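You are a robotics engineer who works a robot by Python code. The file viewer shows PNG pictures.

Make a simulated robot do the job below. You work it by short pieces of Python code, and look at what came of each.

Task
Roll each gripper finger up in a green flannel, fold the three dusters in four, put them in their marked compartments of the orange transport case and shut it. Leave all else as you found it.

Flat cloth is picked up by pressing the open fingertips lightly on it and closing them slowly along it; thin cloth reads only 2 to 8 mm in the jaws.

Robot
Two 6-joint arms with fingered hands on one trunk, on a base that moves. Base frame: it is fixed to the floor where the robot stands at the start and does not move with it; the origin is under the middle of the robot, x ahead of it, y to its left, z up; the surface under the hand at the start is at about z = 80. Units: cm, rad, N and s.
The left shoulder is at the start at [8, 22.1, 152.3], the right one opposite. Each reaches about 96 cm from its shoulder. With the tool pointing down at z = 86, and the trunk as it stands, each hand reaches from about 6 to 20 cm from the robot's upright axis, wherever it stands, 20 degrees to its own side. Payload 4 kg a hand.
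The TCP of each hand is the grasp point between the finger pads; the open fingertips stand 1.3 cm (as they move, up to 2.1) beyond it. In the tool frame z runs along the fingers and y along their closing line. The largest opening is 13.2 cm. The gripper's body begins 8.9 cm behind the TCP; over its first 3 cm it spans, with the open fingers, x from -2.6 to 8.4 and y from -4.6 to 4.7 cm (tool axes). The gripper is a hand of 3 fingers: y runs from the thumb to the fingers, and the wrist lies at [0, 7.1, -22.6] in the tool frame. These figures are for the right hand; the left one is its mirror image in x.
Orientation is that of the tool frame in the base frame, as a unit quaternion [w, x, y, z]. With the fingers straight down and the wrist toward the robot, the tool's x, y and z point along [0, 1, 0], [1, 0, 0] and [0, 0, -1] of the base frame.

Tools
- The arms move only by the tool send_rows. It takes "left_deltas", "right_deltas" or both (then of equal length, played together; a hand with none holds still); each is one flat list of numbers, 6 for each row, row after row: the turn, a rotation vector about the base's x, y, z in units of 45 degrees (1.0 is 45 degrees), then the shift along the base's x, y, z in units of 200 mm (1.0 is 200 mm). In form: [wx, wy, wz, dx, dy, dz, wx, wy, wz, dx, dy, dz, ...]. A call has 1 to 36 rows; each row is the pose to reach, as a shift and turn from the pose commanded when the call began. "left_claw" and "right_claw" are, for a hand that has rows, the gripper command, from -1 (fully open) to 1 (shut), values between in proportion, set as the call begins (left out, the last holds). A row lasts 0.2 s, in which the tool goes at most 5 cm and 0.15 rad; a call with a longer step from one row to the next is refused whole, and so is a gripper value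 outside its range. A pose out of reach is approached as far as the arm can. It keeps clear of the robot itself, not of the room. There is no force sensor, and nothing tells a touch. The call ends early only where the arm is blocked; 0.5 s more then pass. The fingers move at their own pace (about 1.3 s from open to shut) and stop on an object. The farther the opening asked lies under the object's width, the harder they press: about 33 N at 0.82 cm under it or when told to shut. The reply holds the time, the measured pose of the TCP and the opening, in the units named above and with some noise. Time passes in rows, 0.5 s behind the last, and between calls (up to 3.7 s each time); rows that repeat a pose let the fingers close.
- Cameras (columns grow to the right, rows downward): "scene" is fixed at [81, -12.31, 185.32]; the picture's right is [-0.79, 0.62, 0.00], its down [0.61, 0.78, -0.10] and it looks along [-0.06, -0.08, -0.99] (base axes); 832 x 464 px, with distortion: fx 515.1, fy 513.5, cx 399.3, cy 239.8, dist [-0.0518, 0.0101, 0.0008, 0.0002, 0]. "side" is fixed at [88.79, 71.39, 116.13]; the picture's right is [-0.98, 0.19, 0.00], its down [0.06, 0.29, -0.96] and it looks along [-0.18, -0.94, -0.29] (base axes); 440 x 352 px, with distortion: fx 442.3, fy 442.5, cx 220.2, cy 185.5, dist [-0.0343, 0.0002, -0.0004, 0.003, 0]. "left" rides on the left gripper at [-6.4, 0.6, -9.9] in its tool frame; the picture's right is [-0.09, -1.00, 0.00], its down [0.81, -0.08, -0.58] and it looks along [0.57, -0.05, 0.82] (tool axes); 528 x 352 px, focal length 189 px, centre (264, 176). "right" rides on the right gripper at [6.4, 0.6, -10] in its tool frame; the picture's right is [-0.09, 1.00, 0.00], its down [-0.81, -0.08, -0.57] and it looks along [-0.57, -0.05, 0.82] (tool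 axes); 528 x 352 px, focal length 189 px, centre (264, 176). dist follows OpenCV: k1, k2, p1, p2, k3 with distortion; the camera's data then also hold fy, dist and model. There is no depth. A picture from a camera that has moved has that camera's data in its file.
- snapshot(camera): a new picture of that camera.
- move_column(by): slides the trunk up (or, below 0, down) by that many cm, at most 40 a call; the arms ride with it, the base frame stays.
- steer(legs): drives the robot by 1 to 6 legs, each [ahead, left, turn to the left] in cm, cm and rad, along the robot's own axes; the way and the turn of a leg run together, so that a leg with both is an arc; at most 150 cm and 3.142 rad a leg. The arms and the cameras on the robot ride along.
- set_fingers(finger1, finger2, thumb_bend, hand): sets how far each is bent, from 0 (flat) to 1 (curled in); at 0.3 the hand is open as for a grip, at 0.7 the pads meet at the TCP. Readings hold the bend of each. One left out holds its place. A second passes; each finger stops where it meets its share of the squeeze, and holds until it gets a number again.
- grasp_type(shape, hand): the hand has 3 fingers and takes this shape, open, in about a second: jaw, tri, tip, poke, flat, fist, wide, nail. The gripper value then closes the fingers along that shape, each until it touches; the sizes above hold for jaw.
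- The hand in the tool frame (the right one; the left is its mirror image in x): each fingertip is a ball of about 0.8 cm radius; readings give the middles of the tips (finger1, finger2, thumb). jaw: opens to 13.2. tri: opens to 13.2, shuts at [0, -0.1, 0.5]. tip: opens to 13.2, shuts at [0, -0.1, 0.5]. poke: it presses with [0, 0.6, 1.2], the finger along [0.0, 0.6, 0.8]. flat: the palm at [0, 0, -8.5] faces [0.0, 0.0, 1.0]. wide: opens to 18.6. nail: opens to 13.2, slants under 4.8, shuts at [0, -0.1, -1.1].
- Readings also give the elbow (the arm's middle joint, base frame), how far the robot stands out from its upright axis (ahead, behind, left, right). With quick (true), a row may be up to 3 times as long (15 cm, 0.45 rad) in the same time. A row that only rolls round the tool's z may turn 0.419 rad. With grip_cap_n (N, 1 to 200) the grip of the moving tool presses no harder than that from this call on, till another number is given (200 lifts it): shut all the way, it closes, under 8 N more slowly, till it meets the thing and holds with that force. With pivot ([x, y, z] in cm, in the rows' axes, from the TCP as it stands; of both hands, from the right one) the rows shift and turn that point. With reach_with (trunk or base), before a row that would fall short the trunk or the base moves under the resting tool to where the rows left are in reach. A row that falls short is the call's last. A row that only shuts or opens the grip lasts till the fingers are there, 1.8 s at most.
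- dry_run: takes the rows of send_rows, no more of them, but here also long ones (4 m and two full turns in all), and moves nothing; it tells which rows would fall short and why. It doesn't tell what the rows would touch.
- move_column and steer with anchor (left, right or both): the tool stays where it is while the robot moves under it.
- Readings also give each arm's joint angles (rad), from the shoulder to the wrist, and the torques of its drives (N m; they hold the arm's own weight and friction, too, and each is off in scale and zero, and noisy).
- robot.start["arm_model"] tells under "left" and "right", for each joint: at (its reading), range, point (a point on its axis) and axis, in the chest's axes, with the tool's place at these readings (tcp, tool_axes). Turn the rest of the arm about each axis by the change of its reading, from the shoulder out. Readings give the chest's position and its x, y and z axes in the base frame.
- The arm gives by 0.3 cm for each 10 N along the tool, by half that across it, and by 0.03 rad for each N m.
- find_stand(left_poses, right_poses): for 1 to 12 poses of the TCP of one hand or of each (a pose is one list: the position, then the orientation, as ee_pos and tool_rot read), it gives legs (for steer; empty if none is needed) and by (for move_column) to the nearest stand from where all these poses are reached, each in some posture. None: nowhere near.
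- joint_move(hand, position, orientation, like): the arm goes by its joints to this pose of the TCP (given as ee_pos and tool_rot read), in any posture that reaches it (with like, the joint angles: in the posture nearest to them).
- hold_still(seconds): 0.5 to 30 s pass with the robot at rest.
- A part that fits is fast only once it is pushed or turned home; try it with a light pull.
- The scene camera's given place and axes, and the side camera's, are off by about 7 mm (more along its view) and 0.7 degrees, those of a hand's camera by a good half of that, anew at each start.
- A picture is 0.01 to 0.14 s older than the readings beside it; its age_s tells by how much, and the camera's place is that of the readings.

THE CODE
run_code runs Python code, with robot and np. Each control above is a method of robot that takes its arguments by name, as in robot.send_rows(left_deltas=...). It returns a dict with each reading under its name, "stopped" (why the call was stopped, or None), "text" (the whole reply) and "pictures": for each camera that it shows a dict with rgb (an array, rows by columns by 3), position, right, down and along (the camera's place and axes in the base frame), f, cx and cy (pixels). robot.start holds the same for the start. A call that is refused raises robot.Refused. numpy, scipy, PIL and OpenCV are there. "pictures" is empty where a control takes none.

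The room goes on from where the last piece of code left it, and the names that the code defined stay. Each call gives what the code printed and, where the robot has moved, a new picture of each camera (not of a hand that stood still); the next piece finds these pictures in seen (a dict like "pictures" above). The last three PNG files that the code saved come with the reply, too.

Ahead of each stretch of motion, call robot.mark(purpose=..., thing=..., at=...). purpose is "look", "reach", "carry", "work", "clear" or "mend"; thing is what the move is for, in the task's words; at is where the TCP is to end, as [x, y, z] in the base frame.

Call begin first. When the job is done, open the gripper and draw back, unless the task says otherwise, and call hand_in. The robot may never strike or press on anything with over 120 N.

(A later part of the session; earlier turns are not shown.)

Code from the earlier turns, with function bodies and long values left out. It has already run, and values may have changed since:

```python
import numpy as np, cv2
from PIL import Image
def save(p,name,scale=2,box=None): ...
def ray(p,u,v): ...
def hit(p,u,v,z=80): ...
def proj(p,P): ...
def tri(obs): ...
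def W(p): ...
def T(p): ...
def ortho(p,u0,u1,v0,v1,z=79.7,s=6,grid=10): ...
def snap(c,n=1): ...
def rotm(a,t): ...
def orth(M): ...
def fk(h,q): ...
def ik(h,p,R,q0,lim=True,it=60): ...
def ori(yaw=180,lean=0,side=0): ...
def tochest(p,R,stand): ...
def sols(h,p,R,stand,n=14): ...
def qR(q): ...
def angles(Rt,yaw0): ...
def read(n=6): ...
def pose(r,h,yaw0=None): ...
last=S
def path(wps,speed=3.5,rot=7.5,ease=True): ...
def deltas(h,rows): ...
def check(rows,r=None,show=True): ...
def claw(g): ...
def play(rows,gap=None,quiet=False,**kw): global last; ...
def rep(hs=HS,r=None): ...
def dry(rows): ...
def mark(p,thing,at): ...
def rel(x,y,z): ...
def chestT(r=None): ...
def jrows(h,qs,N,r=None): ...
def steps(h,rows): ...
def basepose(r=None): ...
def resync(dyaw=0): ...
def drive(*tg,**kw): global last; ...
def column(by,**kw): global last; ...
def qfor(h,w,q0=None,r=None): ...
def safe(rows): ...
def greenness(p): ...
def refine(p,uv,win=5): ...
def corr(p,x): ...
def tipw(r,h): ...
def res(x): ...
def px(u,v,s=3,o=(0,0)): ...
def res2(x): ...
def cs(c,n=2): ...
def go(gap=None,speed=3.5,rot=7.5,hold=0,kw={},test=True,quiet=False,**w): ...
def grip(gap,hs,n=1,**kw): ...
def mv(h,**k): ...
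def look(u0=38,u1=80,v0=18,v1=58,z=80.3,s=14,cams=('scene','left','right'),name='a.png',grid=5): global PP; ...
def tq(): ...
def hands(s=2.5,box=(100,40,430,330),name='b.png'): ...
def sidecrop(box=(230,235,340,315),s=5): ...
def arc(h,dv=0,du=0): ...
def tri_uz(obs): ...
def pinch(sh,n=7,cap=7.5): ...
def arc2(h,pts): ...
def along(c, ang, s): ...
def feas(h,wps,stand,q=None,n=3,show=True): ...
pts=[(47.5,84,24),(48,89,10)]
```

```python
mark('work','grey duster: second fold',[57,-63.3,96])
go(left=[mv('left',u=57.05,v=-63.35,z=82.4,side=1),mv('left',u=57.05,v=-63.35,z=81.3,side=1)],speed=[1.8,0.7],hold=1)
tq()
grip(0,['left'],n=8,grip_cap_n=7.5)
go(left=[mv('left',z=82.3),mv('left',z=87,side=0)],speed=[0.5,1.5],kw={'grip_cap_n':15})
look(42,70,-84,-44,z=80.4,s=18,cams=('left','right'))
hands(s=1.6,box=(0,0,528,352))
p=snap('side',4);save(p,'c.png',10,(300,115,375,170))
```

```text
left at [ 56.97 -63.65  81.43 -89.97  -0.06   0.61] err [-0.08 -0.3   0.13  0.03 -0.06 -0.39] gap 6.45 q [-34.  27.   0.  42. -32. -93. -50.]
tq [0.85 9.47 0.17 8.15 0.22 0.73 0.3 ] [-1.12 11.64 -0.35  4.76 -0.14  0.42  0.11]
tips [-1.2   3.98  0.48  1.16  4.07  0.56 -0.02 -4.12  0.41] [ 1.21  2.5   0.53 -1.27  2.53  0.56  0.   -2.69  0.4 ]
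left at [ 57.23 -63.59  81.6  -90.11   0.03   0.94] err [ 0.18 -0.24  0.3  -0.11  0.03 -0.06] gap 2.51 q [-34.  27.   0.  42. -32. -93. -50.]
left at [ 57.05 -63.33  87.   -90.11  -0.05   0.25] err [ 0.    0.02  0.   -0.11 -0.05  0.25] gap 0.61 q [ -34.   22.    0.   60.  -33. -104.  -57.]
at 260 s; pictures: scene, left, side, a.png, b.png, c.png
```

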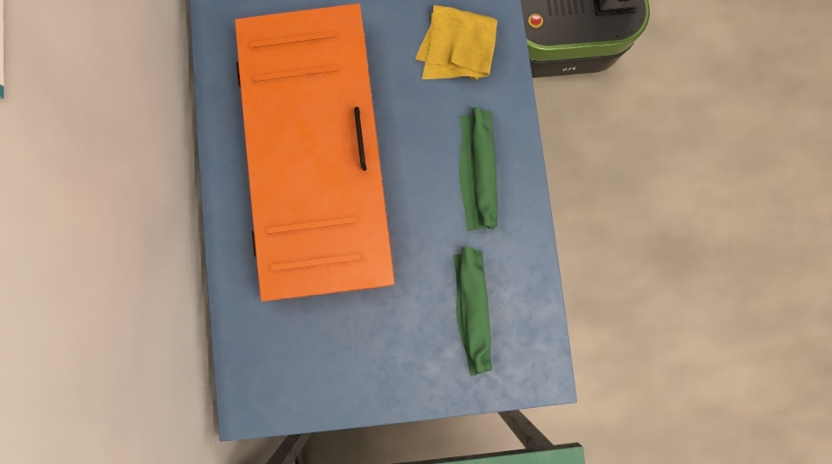

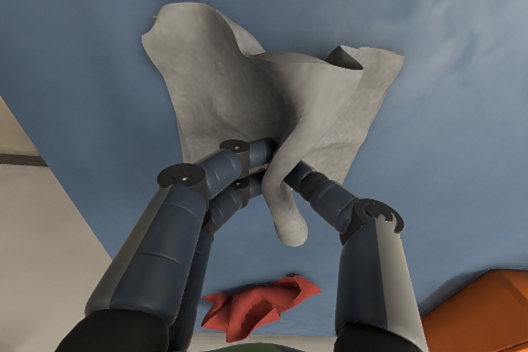

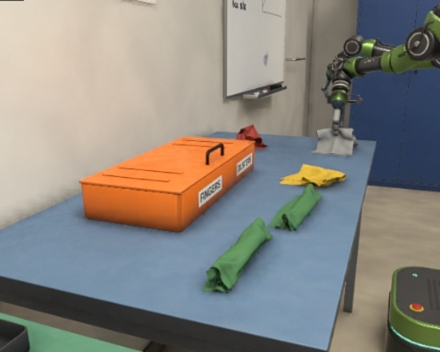

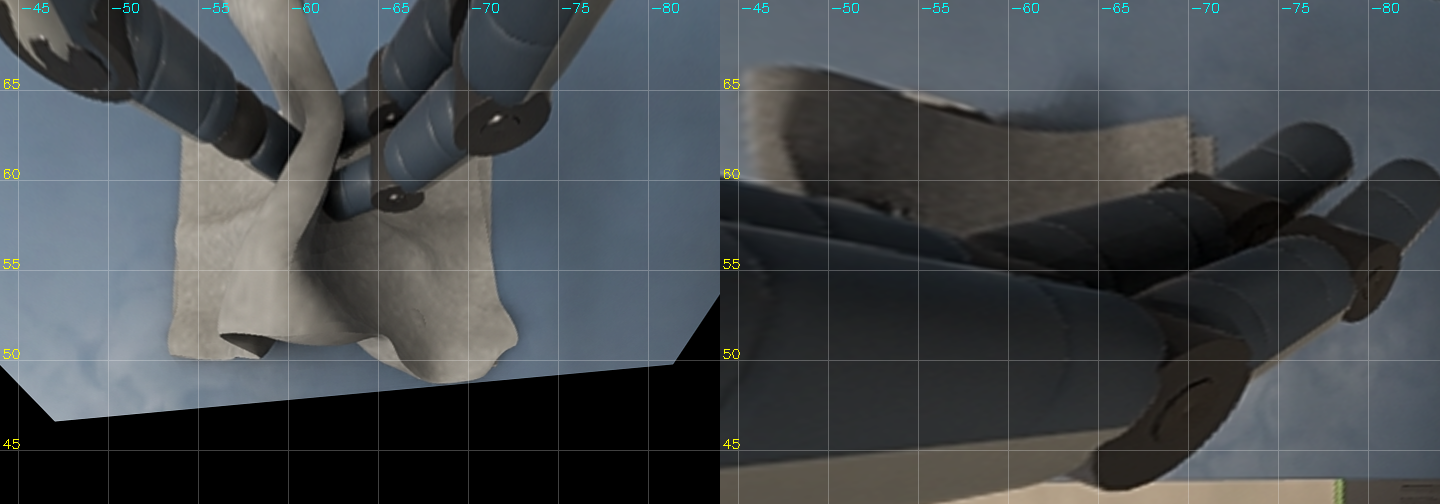

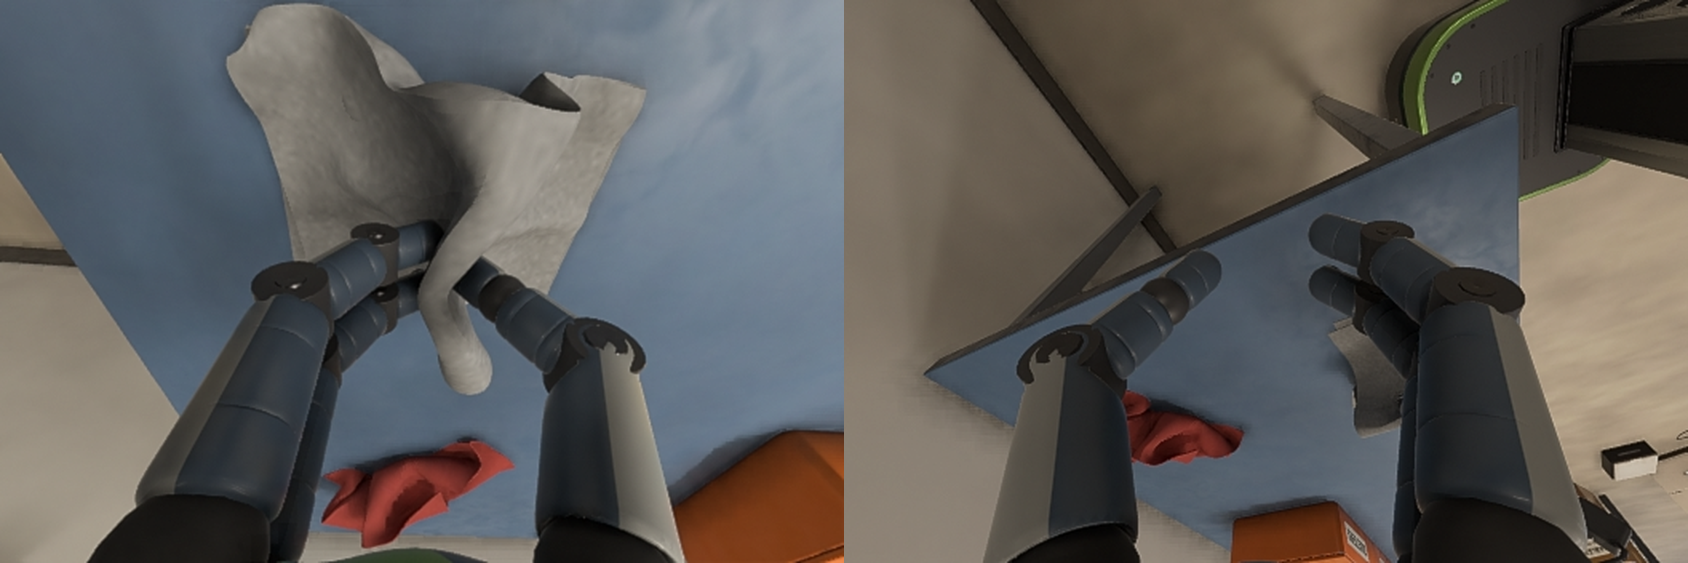

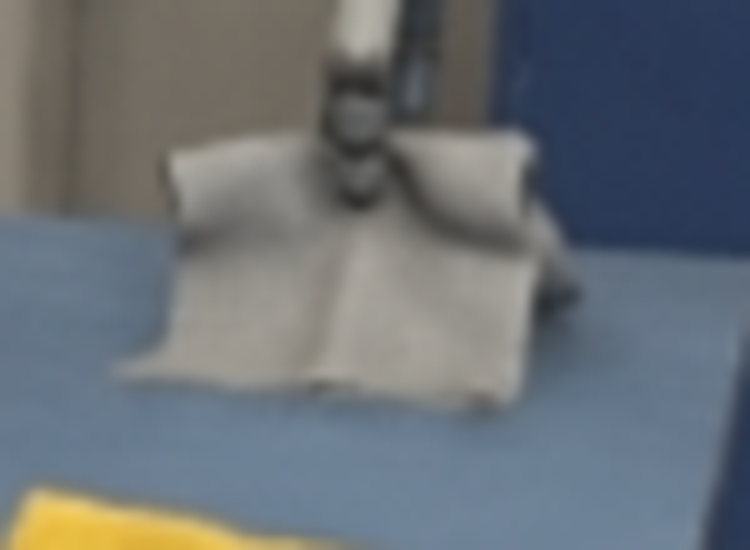

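```python
up=[[57.05,-63,92,-93,0,0],[57,-59.5,96.5,-101,0,0],[57,-45,97,-95,0,0],[57,-32.5,96,-90,0,0]]
lay=[[57,-32,93.5,-90,0,-3],[57,-35.5,88.6,-90,0,-15],[57,-40.5,84.5,-90,0,-27],[57,-45,82.6,-90,0,-35]]
rows=path({'left':up+lay},[2.5,2.5,3.5,3,1.5,2,2,1.6]);check(rows)
if safe(rows):
    mark('work','grey duster: second fold',lay[-1])
    go(left=up,speed=[2.5,2.5,3.5,3])
    hands(s=1.6,box=(0,0,528,352))
    p=snap('side',4);save(p,'c.png',9,(285,95,375,185))
```

```text
left 25 rows; err 2.11 at 24 qmin [ -34.    6.    0.   16.  -61. -111. -100.] qmax [  3.  33.   0.  97. -34. -93. -43.] maxstep 20.0 elbow zmin 115.1 wrist umax 57.0
left hand would fall short: row 25 (row 25: the arm is stretched; short by 0.3 cm and 0.0 rad; the last pose is in reach with the trunk moved by -10.0 cm; with reach_with the robot looks for a place from which the rows are in reach)
left fingertips at the last pose, as now bent (base frame): [[23.3, -67.7, 82.3], [25.4, -68.9, 82.4], [25.0, -67.2, 83.4]]
at 260 s; pictures: scene, side
```

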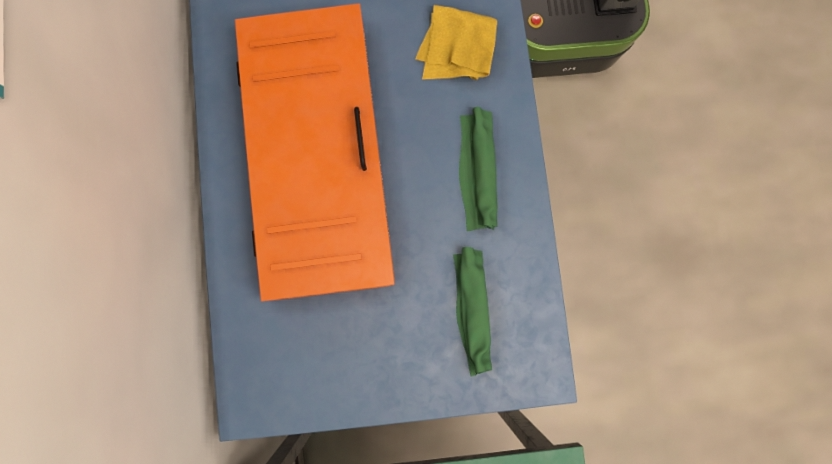

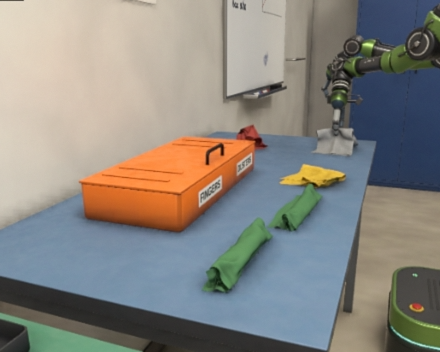

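```python
up=[[57.05,-63,92,-93,0,0],[56.8,-59.5,96.5,-101,0,0],[55,-45,97,-95,0,0],[53.8,-32.5,96,-90,0,0]]
lay=[[53.8,-32,93.5,-90,0,-3],[53.8,-35.5,88.6,-90,0,-14],[53.8,-40.5,84.5,-90,0,-25],[53.8,-44.5,82.6,-90,0,-32]]
rows=path({'left':up+lay},[2.5,2.5,3.5,3,1.5,2,2,1.6]);check(rows)
if safe(rows):
    mark('work','grey duster: second fold',lay[-1])
    go(left=up,speed=[2.5,2.5,3.5,3])
    hands(s=1.6,box=(0,0,528,352))
    p=snap('side',4);save(p,'c.png',9,(285,95,375,185))
```

```text
left 25 rows; err 0.01 at 13 qmin [ -34.    1.    0.   41.  -60. -111. -100.] qmax [  3.  22.   0. 102. -34. -94. -53.] maxstep 8.0 elbow zmin 114.5 wrist umax 57.0
left at [ 53.88 -32.55  95.92 -90.11  -0.25  -0.05] err [ 0.08 -0.05 -0.08 -0.11 -0.25 -0.05] gap 0.61 q [   3.    1.    0.  102.  -41.  -98. -101.]
at 264 s; pictures: scene, left, side, b.png, c.png
```

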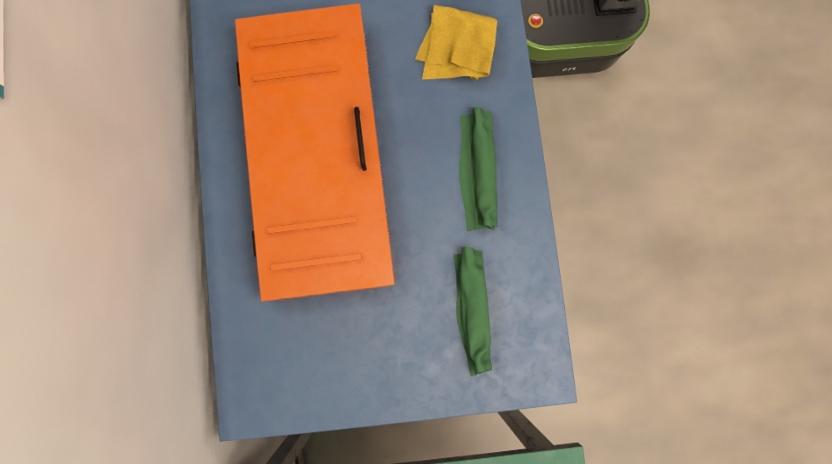

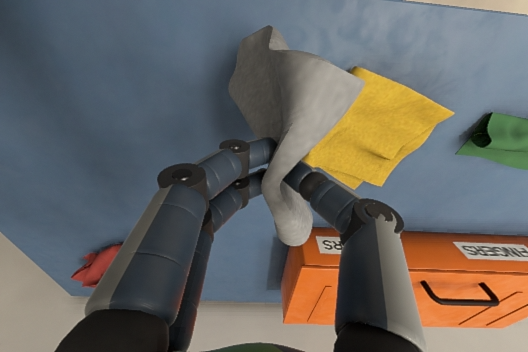

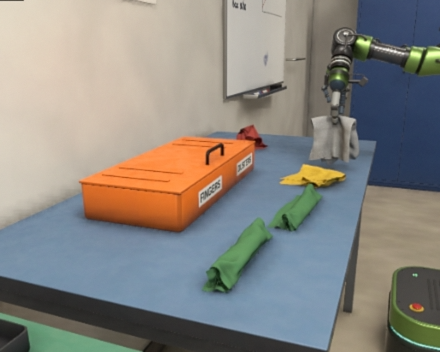

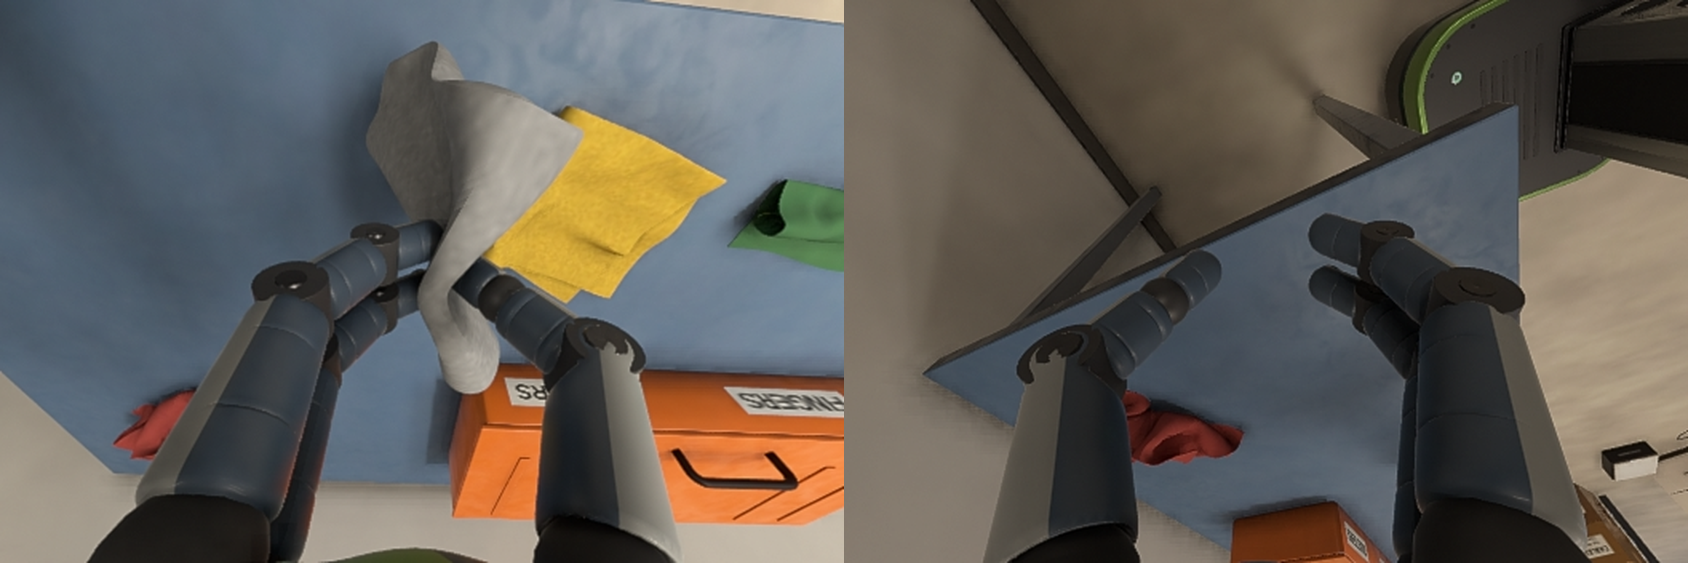

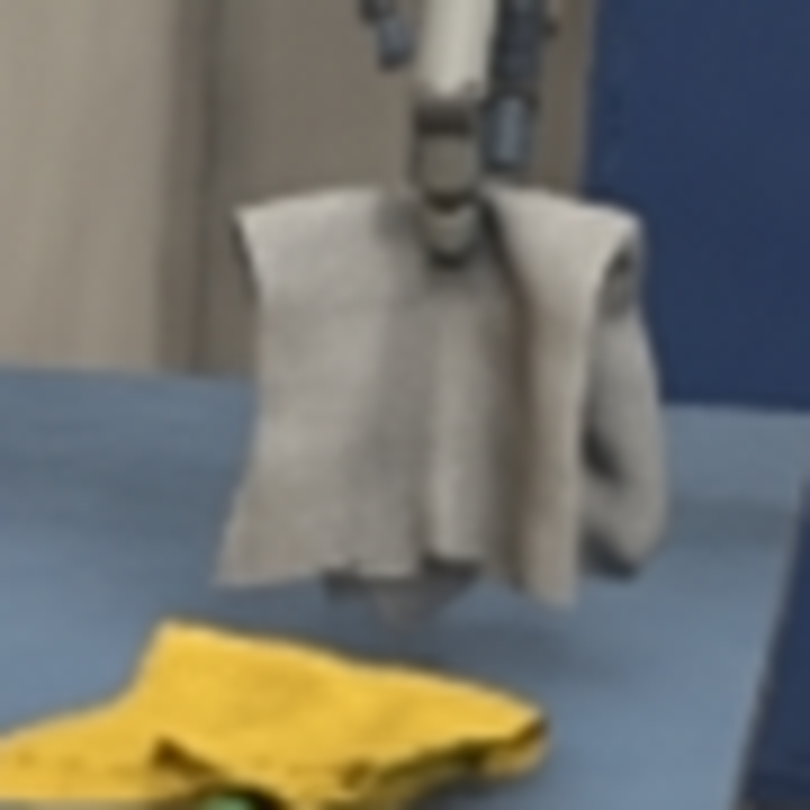

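```python
lay=[[53.8,-29.5,93.3,-90,0,0],[53.8,-33,90,-90,0,-8],[53.8,-37,86.8,-90,0,-18],[53.8,-41,84,-90,0,-27],[53.8,-44,82.6,-90,0,-33]]
go(left=lay,speed=[2,1.6,1.8,1.8,1.5])
look(42,68,-54,-20,z=80.6,s=18,cams=('scene','left'))
p=snap('side',4);save(p,'c.png',9,(285,125,375,195))
p=snap('left',3);save(p,'d.png',2.5,(0,0,528,352))
```

```text
left at [ 53.89 -43.92  82.74 -90.04  -0.13 -32.61] err [ 0.09  0.08  0.14 -0.04 -0.13  0.39] gap 0.6 q [ -28.   19.    0.   43.  -61. -104.  -53.]
at 268 s; pictures: scene, left, side, a.png, c.png, d.png
```

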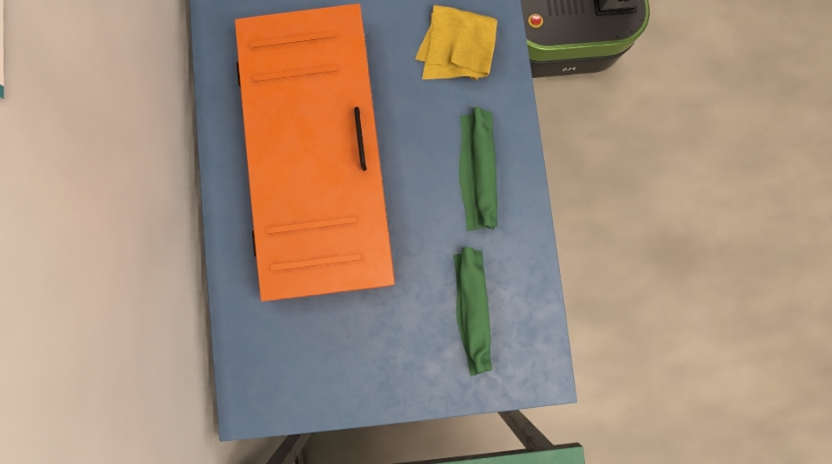

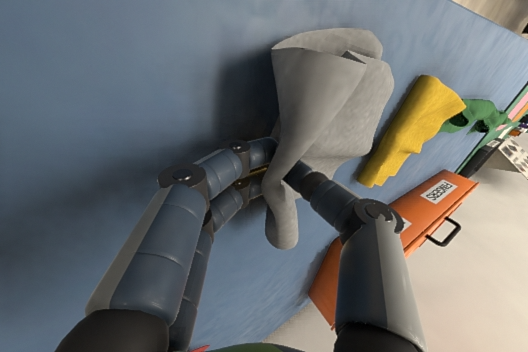

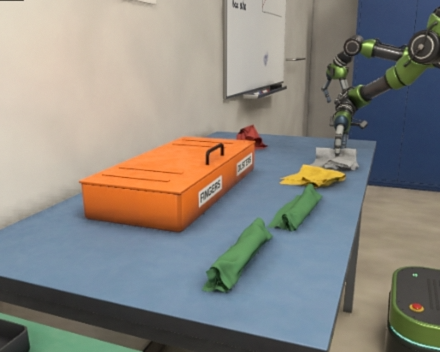

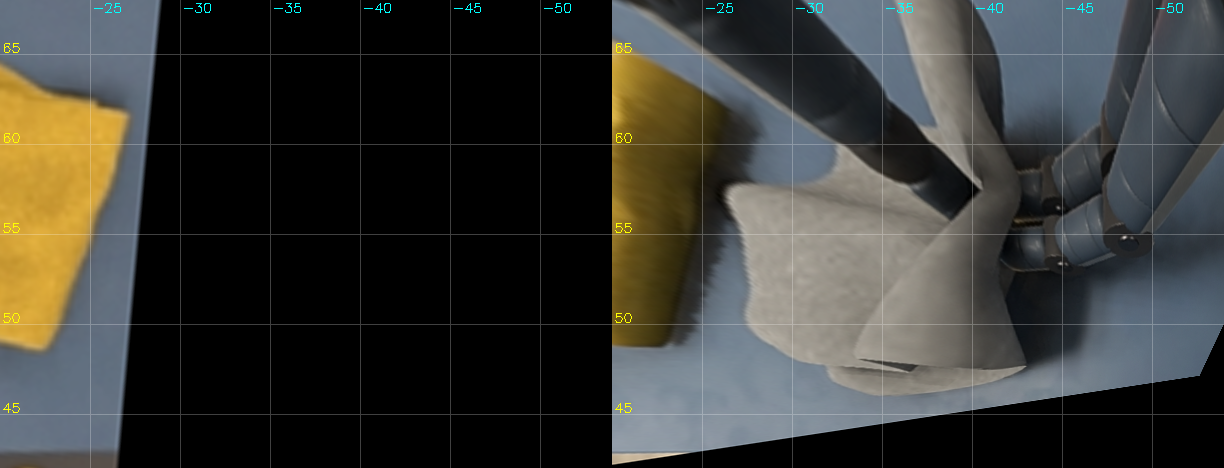

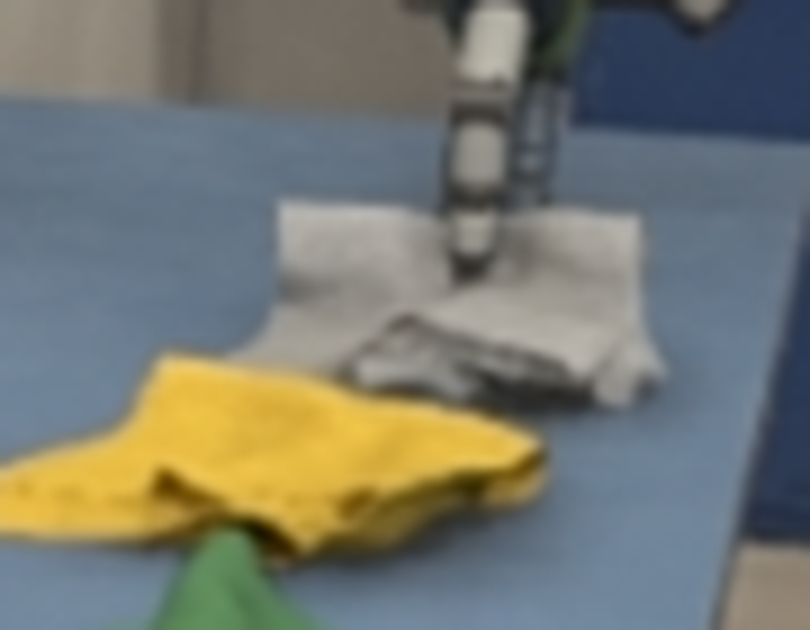

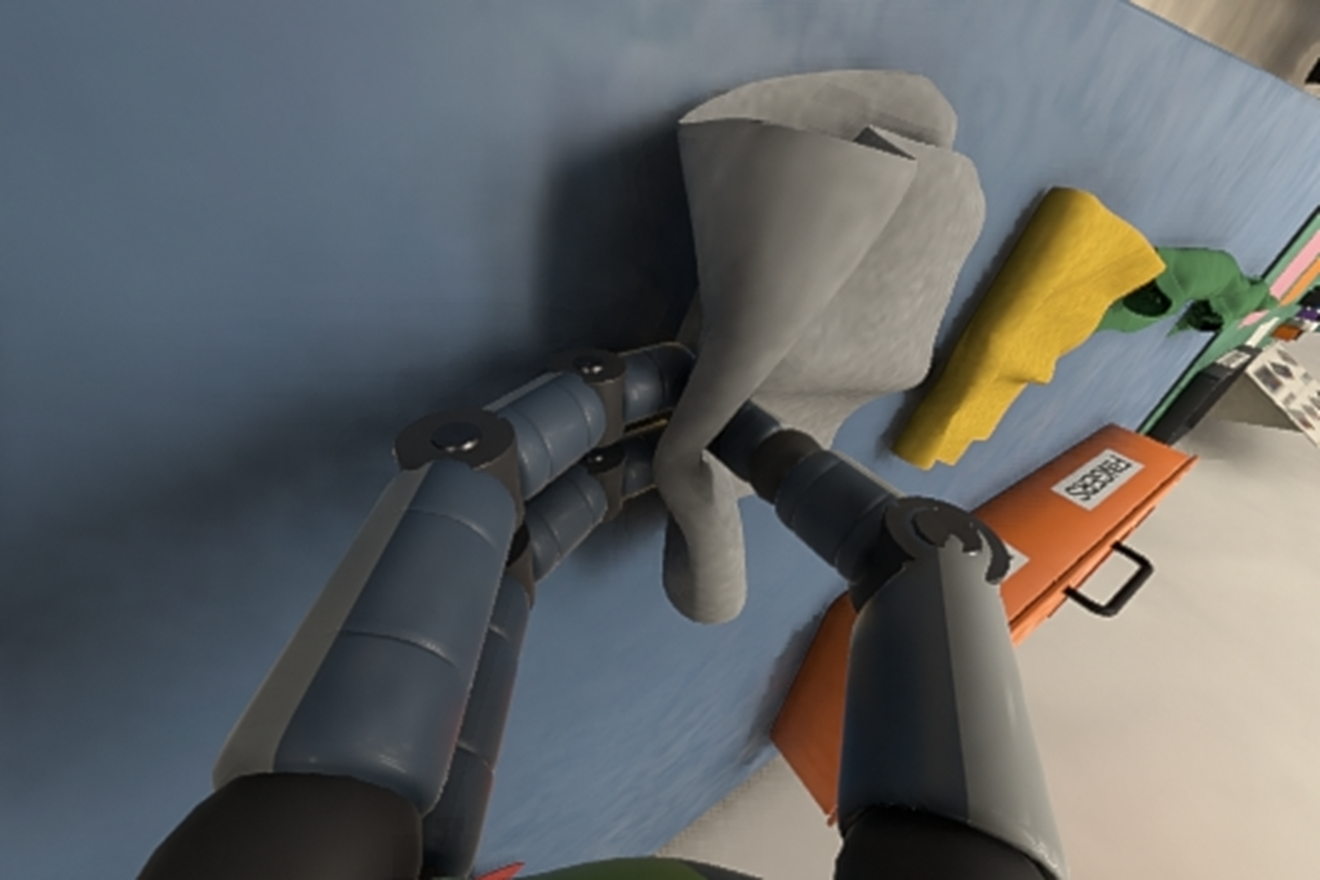

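```python
mark('clear','grey duster',[56,-58,91])
go(left=[mv('left',v=-44.6,z=82.7,side=-32)],gap=3.4,hold=1)
go(left=[mv('left',v=-48,z=83.0,side=-26),mv('left',v=-51.5,z=85,side=-20),mv('left',u=55,v=-56,z=91,side=-8,yaw=-110)],speed=[1.3,1.8,3])
look(42,68,-56,-22,z=80.6,s=18,cams=('left','right'))
p=snap('side',4);save(p,'c.png',9,(285,125,375,195))
p=snap('left',3);save(p,'d.png',2.5,(0,0,528,352))
```

```text
left at [ 53.97 -44.73  82.69 -90.15  -0.22 -32.19] err [ 0.17 -0.13 -0.01 -0.15 -0.22 -0.19] gap 3.26 q [ -28.   19.    0.   43.  -60. -105.  -53.]
left at [  55.24  -56.03   90.97 -110.05    0.07   -7.97] err [ 0.24 -0.03 -0.03 -0.05  0.07  0.03] gap 3.31 q [ -33.   10.    0.   81.  -47. -102.  -84.]
at 272 s; pictures: scene, left, side, a.png, c.png, d.png
```

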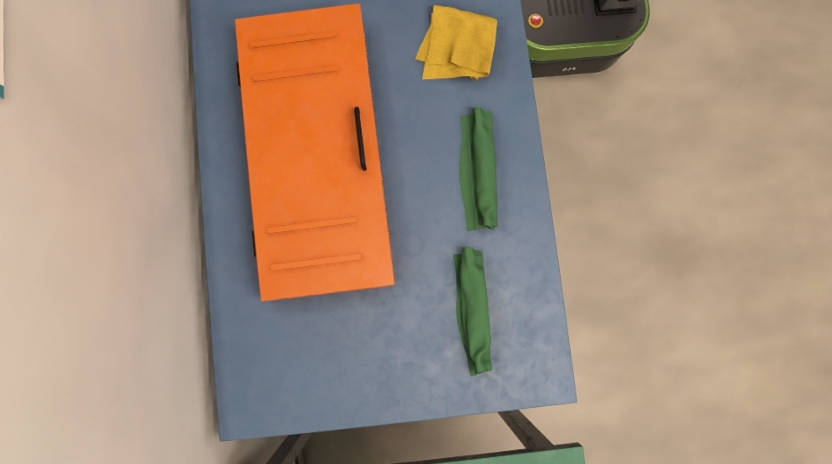

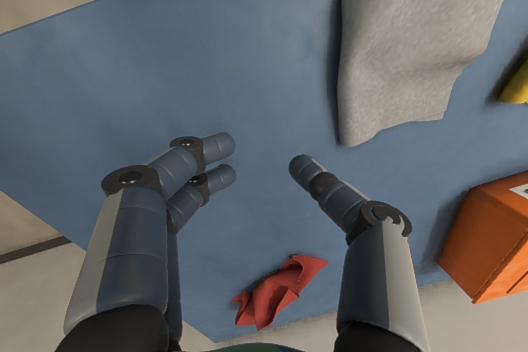

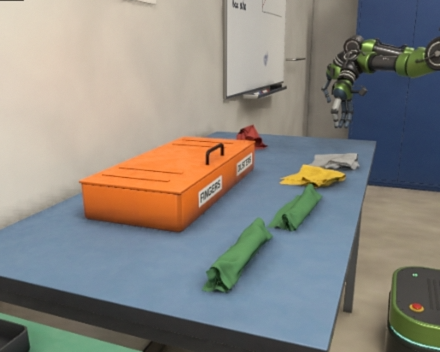

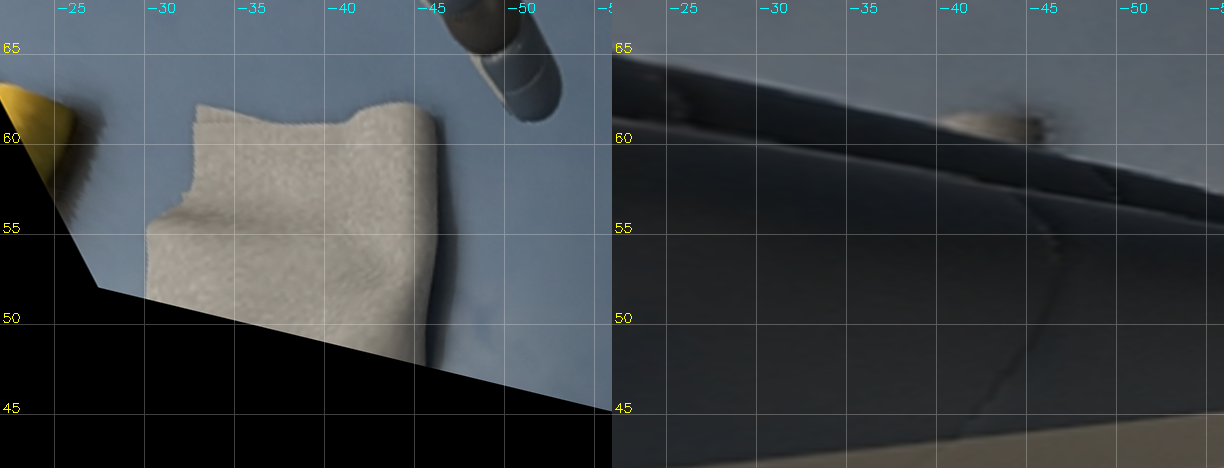

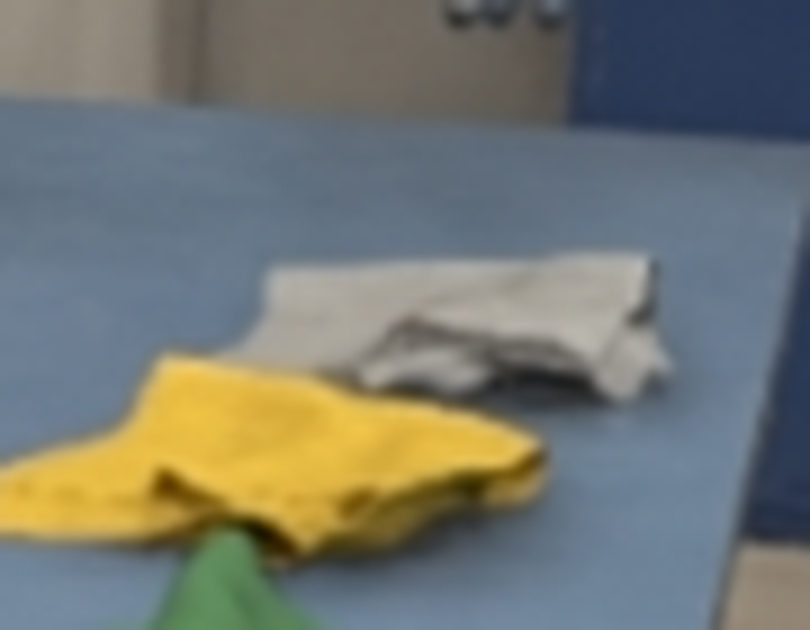

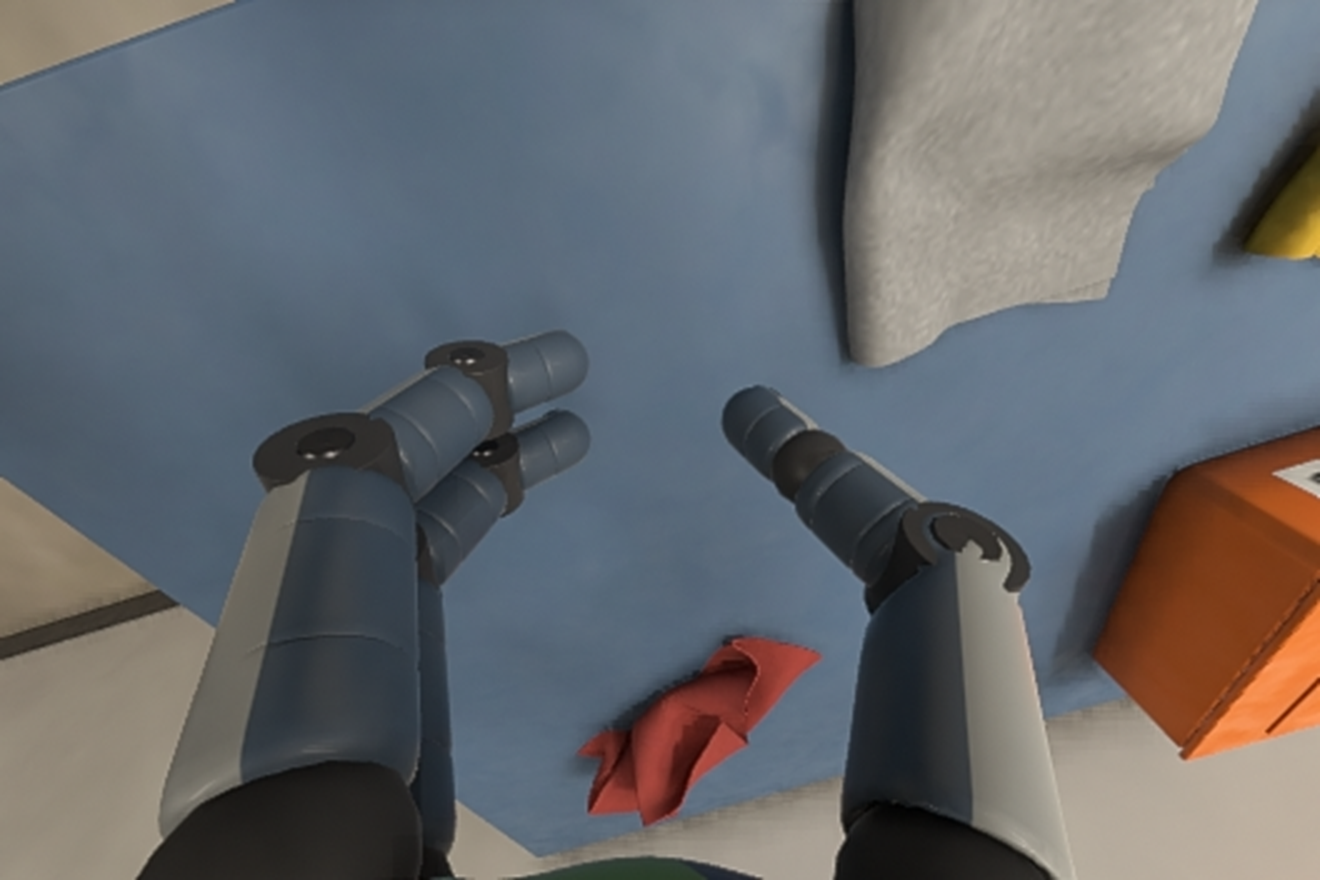

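```python
pl=cs('left',4);pr=cs('right',4);ps=cs('side',4)
save(pl,'a.png',9,(222,245,340,340));save(pr,'b.png',9,(165,232,260,300));save(ps,'c.png',14,(228,118,276,155))
for zc in (130,134,138):
    for h,v,yw in (('left',-52,-180),('right',-70,180)):
        print(zc,h,[ (u,round(feas(h,[[60,v,96,yw,10,0],[u,v,81.2,yw,0,0]],(6.82,-63.79,0,zc),q=np.radians([-15,3,0,95,-11,-60,-160]),show=False)[0],1)) for u in (82,86,90,94)])
```

```text
130 left [(82, np.float64(0.0)), (86, np.float64(0.0)), (90, np.float64(1.9)), (94, np.float64(5.4))]
130 right [(82, np.float64(0.0)), (86, np.float64(0.0)), (90, np.float64(2.8)), (94, np.float64(5.9))]
134 left [(82, np.float64(0.0)), (86, np.float64(0.0)), (90, np.float64(3.3)), (94, np.float64(6.6))]
134 right [(82, np.float64(0.0)), (86, np.float64(0.7)), (90, np.float64(4.3)), (94, np.float64(7.8))]
138 left [(82, np.float64(0.0)), (86, np.float64(1.6)), (90, np.float64(4.3)), (94, np.float64(8.6))]
138 right [(82, np.float64(0.0)), (86, np.float64(2.6)), (90, np.float64(5.9)), (94, np.float64(9.6))]
at 272 s; pictures: a.png, b.png, c.png
```

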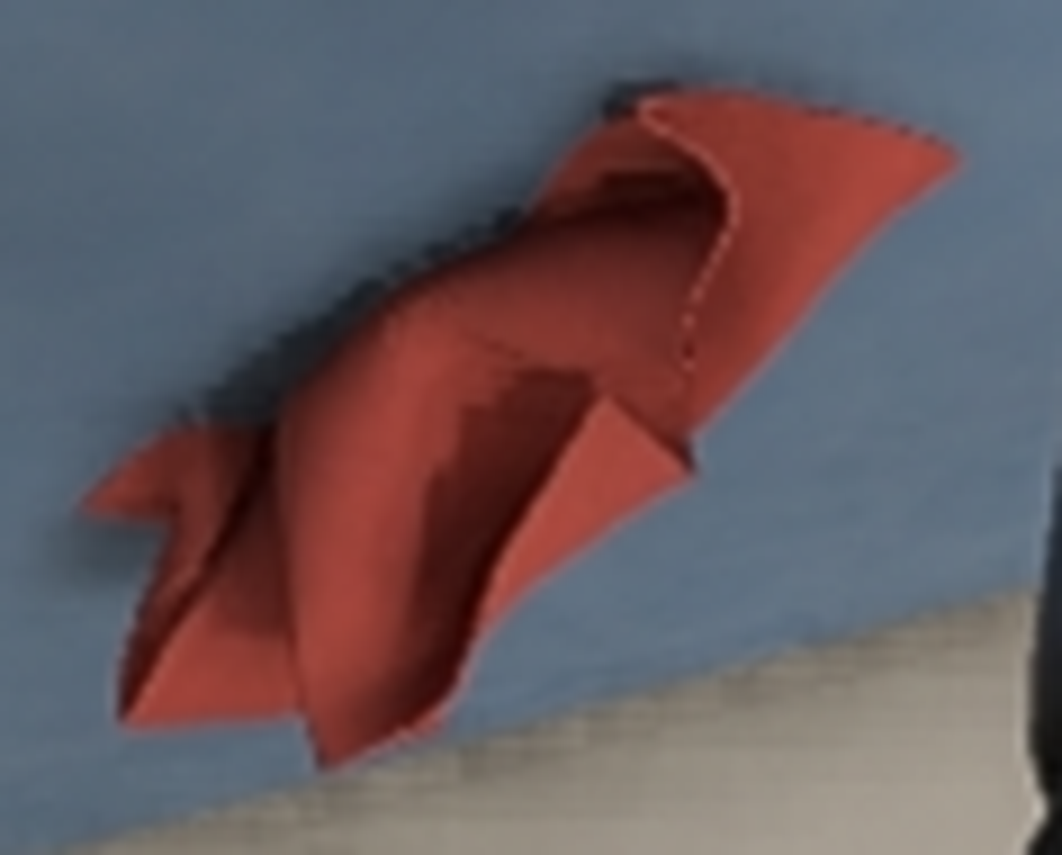

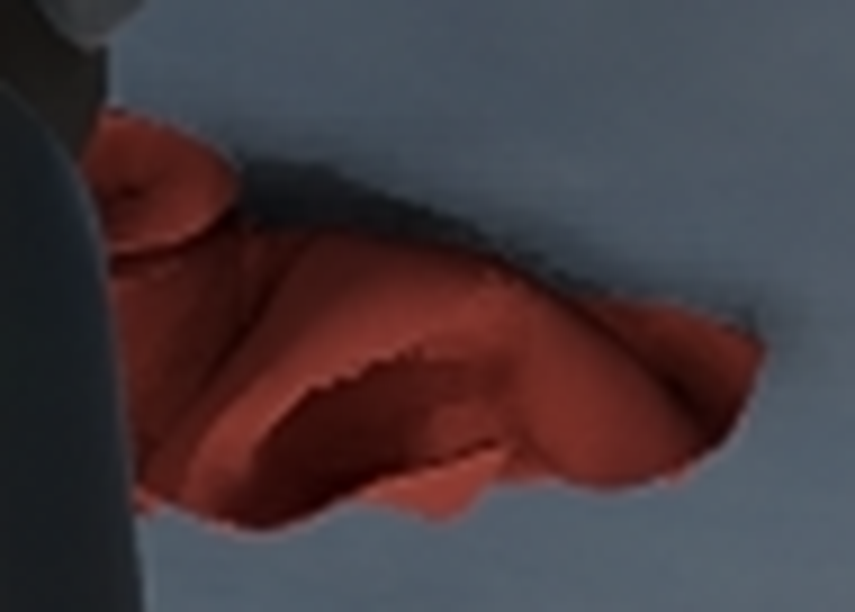

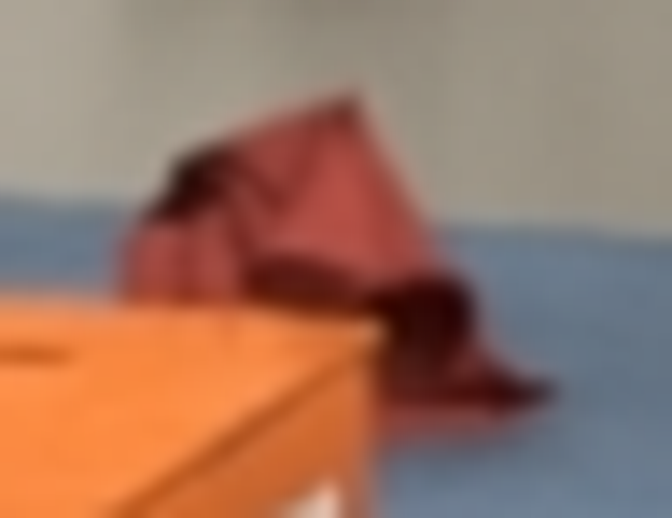

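```python
L=lambda x,y:px(x,y,9,(222,245));R_=lambda x,y:px(x,y,9,(165,232));S=lambda x,y:px(x,y,14,(228,118))
print('left corner',hit(pl,*L(960,155),80.3))
print('flap tip',tri([(pl,*L(605,398)),(pr,*R_(512,445))]))
print('flap b',tri([(pl,*L(695,472)),(pr,*R_(445,520))]))
print('near bend',tri([(pl,*L(640,105)),(ps,*S(555,392))]), tri([(pl,*L(640,105)),(pr,*R_(765,350))]))
print('right tip',hit(pl,*L(82,505),81.5),hit(pl,*L(82,505),83))
print('peak',tri([(pl,*L(695,472)),(ps,*S(350,92))]),tri([(pl,*L(325,770)),(ps,*S(350,92))]))
Image.fromarray(np.hstack([ortho(p,75,112,-82,-42,81,14,5) for p in (pl,pr)])).save('a.png')
```

```text
left corner [ 48.27 -88.84  80.3 ]
flap tip (array([ 42.9 , -96.35,  83.69]), [0.11, 0.11])
flap b (array([ 45.99, -96.69,  84.42]), [0.15, 0.15])
near bend (array([ 39.31, -91.12,  81.06]), [0.15, 0.15]) (array([ 39.18, -90.99,  81.2 ]), [0.18, 0.18])
right tip [  38.35 -108.71   81.5 ] [  36.32 -106.02   83.  ]
peak (array([ 43.68, -95.2 ,  87.34]), [1.81, 1.81]) (array([  41.76, -104.82,   87.5 ]), [0.0, 0.0])
at 272 s; pictures: a.png
```

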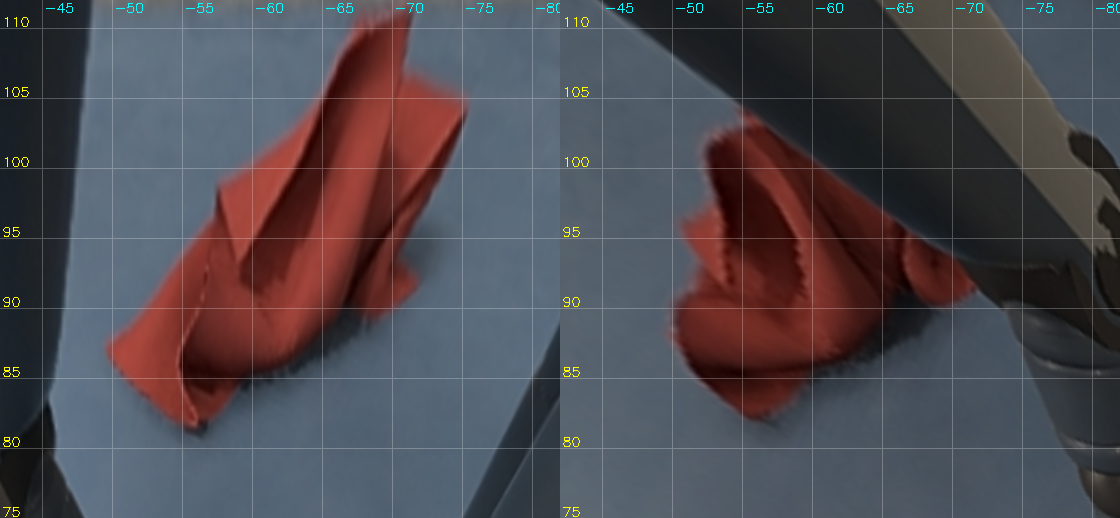

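```python
print('foot',T(hit(pr,296,62,0)),'other foot',T(hit(pr,195,119,0)))
print('top of leg',[T(hit(pr,345,97,z)) for z in (20,30,40,50)])
print([ (k,last[k]) for k in last if 'stand' in k or 'ahead' in k or 'out' in k])
save(pr,'a.png',4,(260,0,528,150))
Image.fromarray(ortho(pr,0,70,-110,-50,0,10,5)).save('b.png')
```

```text
foot [ 48.68 -82.63   0.  ] other foot [109.73 -80.59   0.  ]
top of leg [array([ 35.94, -64.01,  20.  ]), array([ 38.64, -67.71,  30.  ]), array([ 41.34, -71.41,  40.  ]), array([ 44.04, -75.11,  50.  ])]
[("left joints allow a turn about the tool's z of", [1.396, -0.349]), ('stands out', [61.8, 29.0, 31.9, 34.8])]
at 272 s; pictures: a.png, b.png
```

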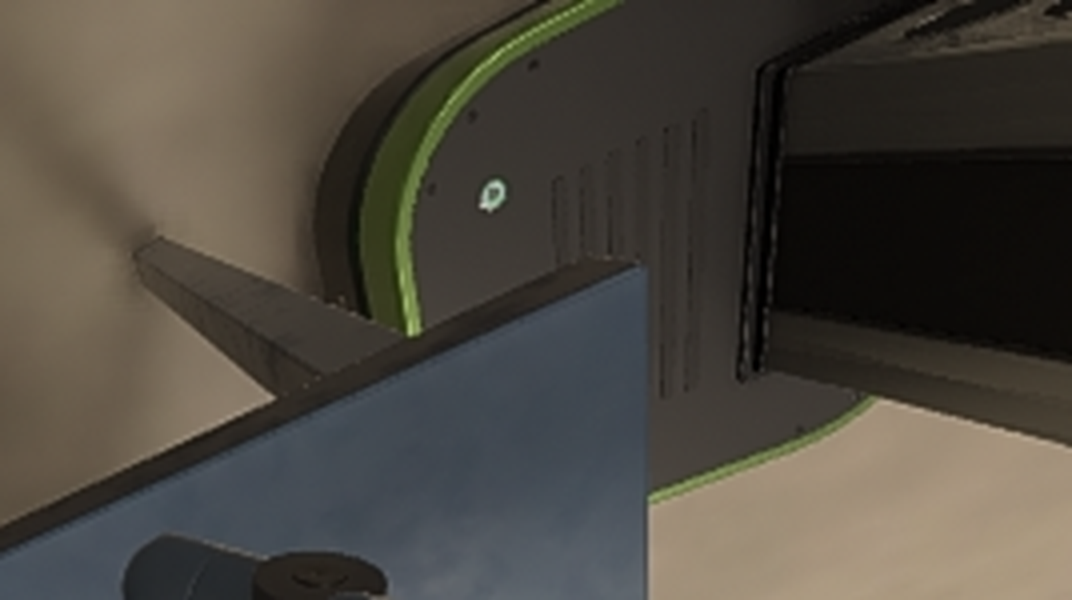

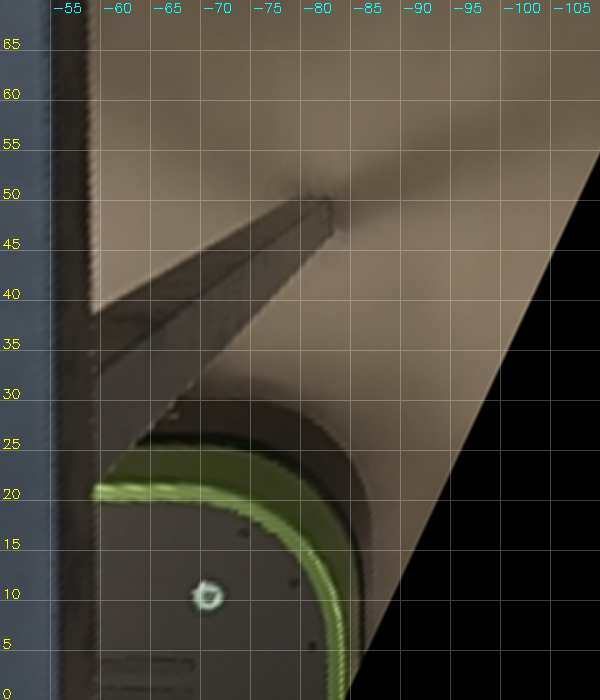

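```python
mark('reach','red duster: free corner',[78,-50,94])
go(left=[[61,-53,93,-150,5,-3],[68,-49.5,94,-180,12,0]],right=[[65,-82,96,170,5,0],[68,-73,96,180,12,0]],gap={'left':3.6})
drive((12,-63.8))
column(-17,anchor='both');rep()
pl=cs('left',4);pr=cs('right',4)
hands(s=1.6,box=(0,0,528,352))
Image.fromarray(np.hstack([ortho(p,75,105,-78,-42,81,20,5) for p in (pl,pr)])).save('a.png')
```

```text
left at [  68.21  -49.74   94.11 -180.24   11.92    0.04] err [ 0.21 -0.24  0.11 -0.24 -0.08  0.04] gap 3.42 q [ -11.    6.    0.   90.  -12.  -45. -165.]
right at [ 68.1  -73.17  96.21 180.19  11.98  -0.11] err [ 0.1  -0.17  0.21  0.19 -0.02 -0.11] gap 3.45 q [ -17.    8.    0.   91.  -17.  -49. -158.]
[[5.1675691116831235, 0.025951952103139653, 0.00025865160583160574]] None base [ 12.2  -63.67  -0.19]
left at [  73.3   -49.69   94.12 -180.24   12.08   -0.01] err [0. 0. 0. 0. 0. 0.] gap 3.42 q [ -11.    6.    0.   90.  -12.  -45. -165.]
right at [ 73.12 -73.22  96.19 180.19  11.98  -0.11] err [0. 0. 0. 0. 0. 0.] gap 3.45 q [ -17.    8.    0.   91.  -17.  -49. -158.]
None chest [ 12.57 -63.58 135.14]
left at [  73.44  -49.53   94.12 -180.24   11.92    0.04] err [0. 0. 0. 0. 0. 0.] gap 3.42 q [ -11.   12.    0.  111.   -9.  -72. -171.]
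right at [ 73.29 -73.08  96.07 180.19  11.98  -0.11] err [0. 0. 0. 0. 0. 0.] gap 3.45 q [ -17.   15.    0.  111.  -14.  -76. -166.]
at 280 s; pictures: scene, right, left, side, b.png, a.png
```

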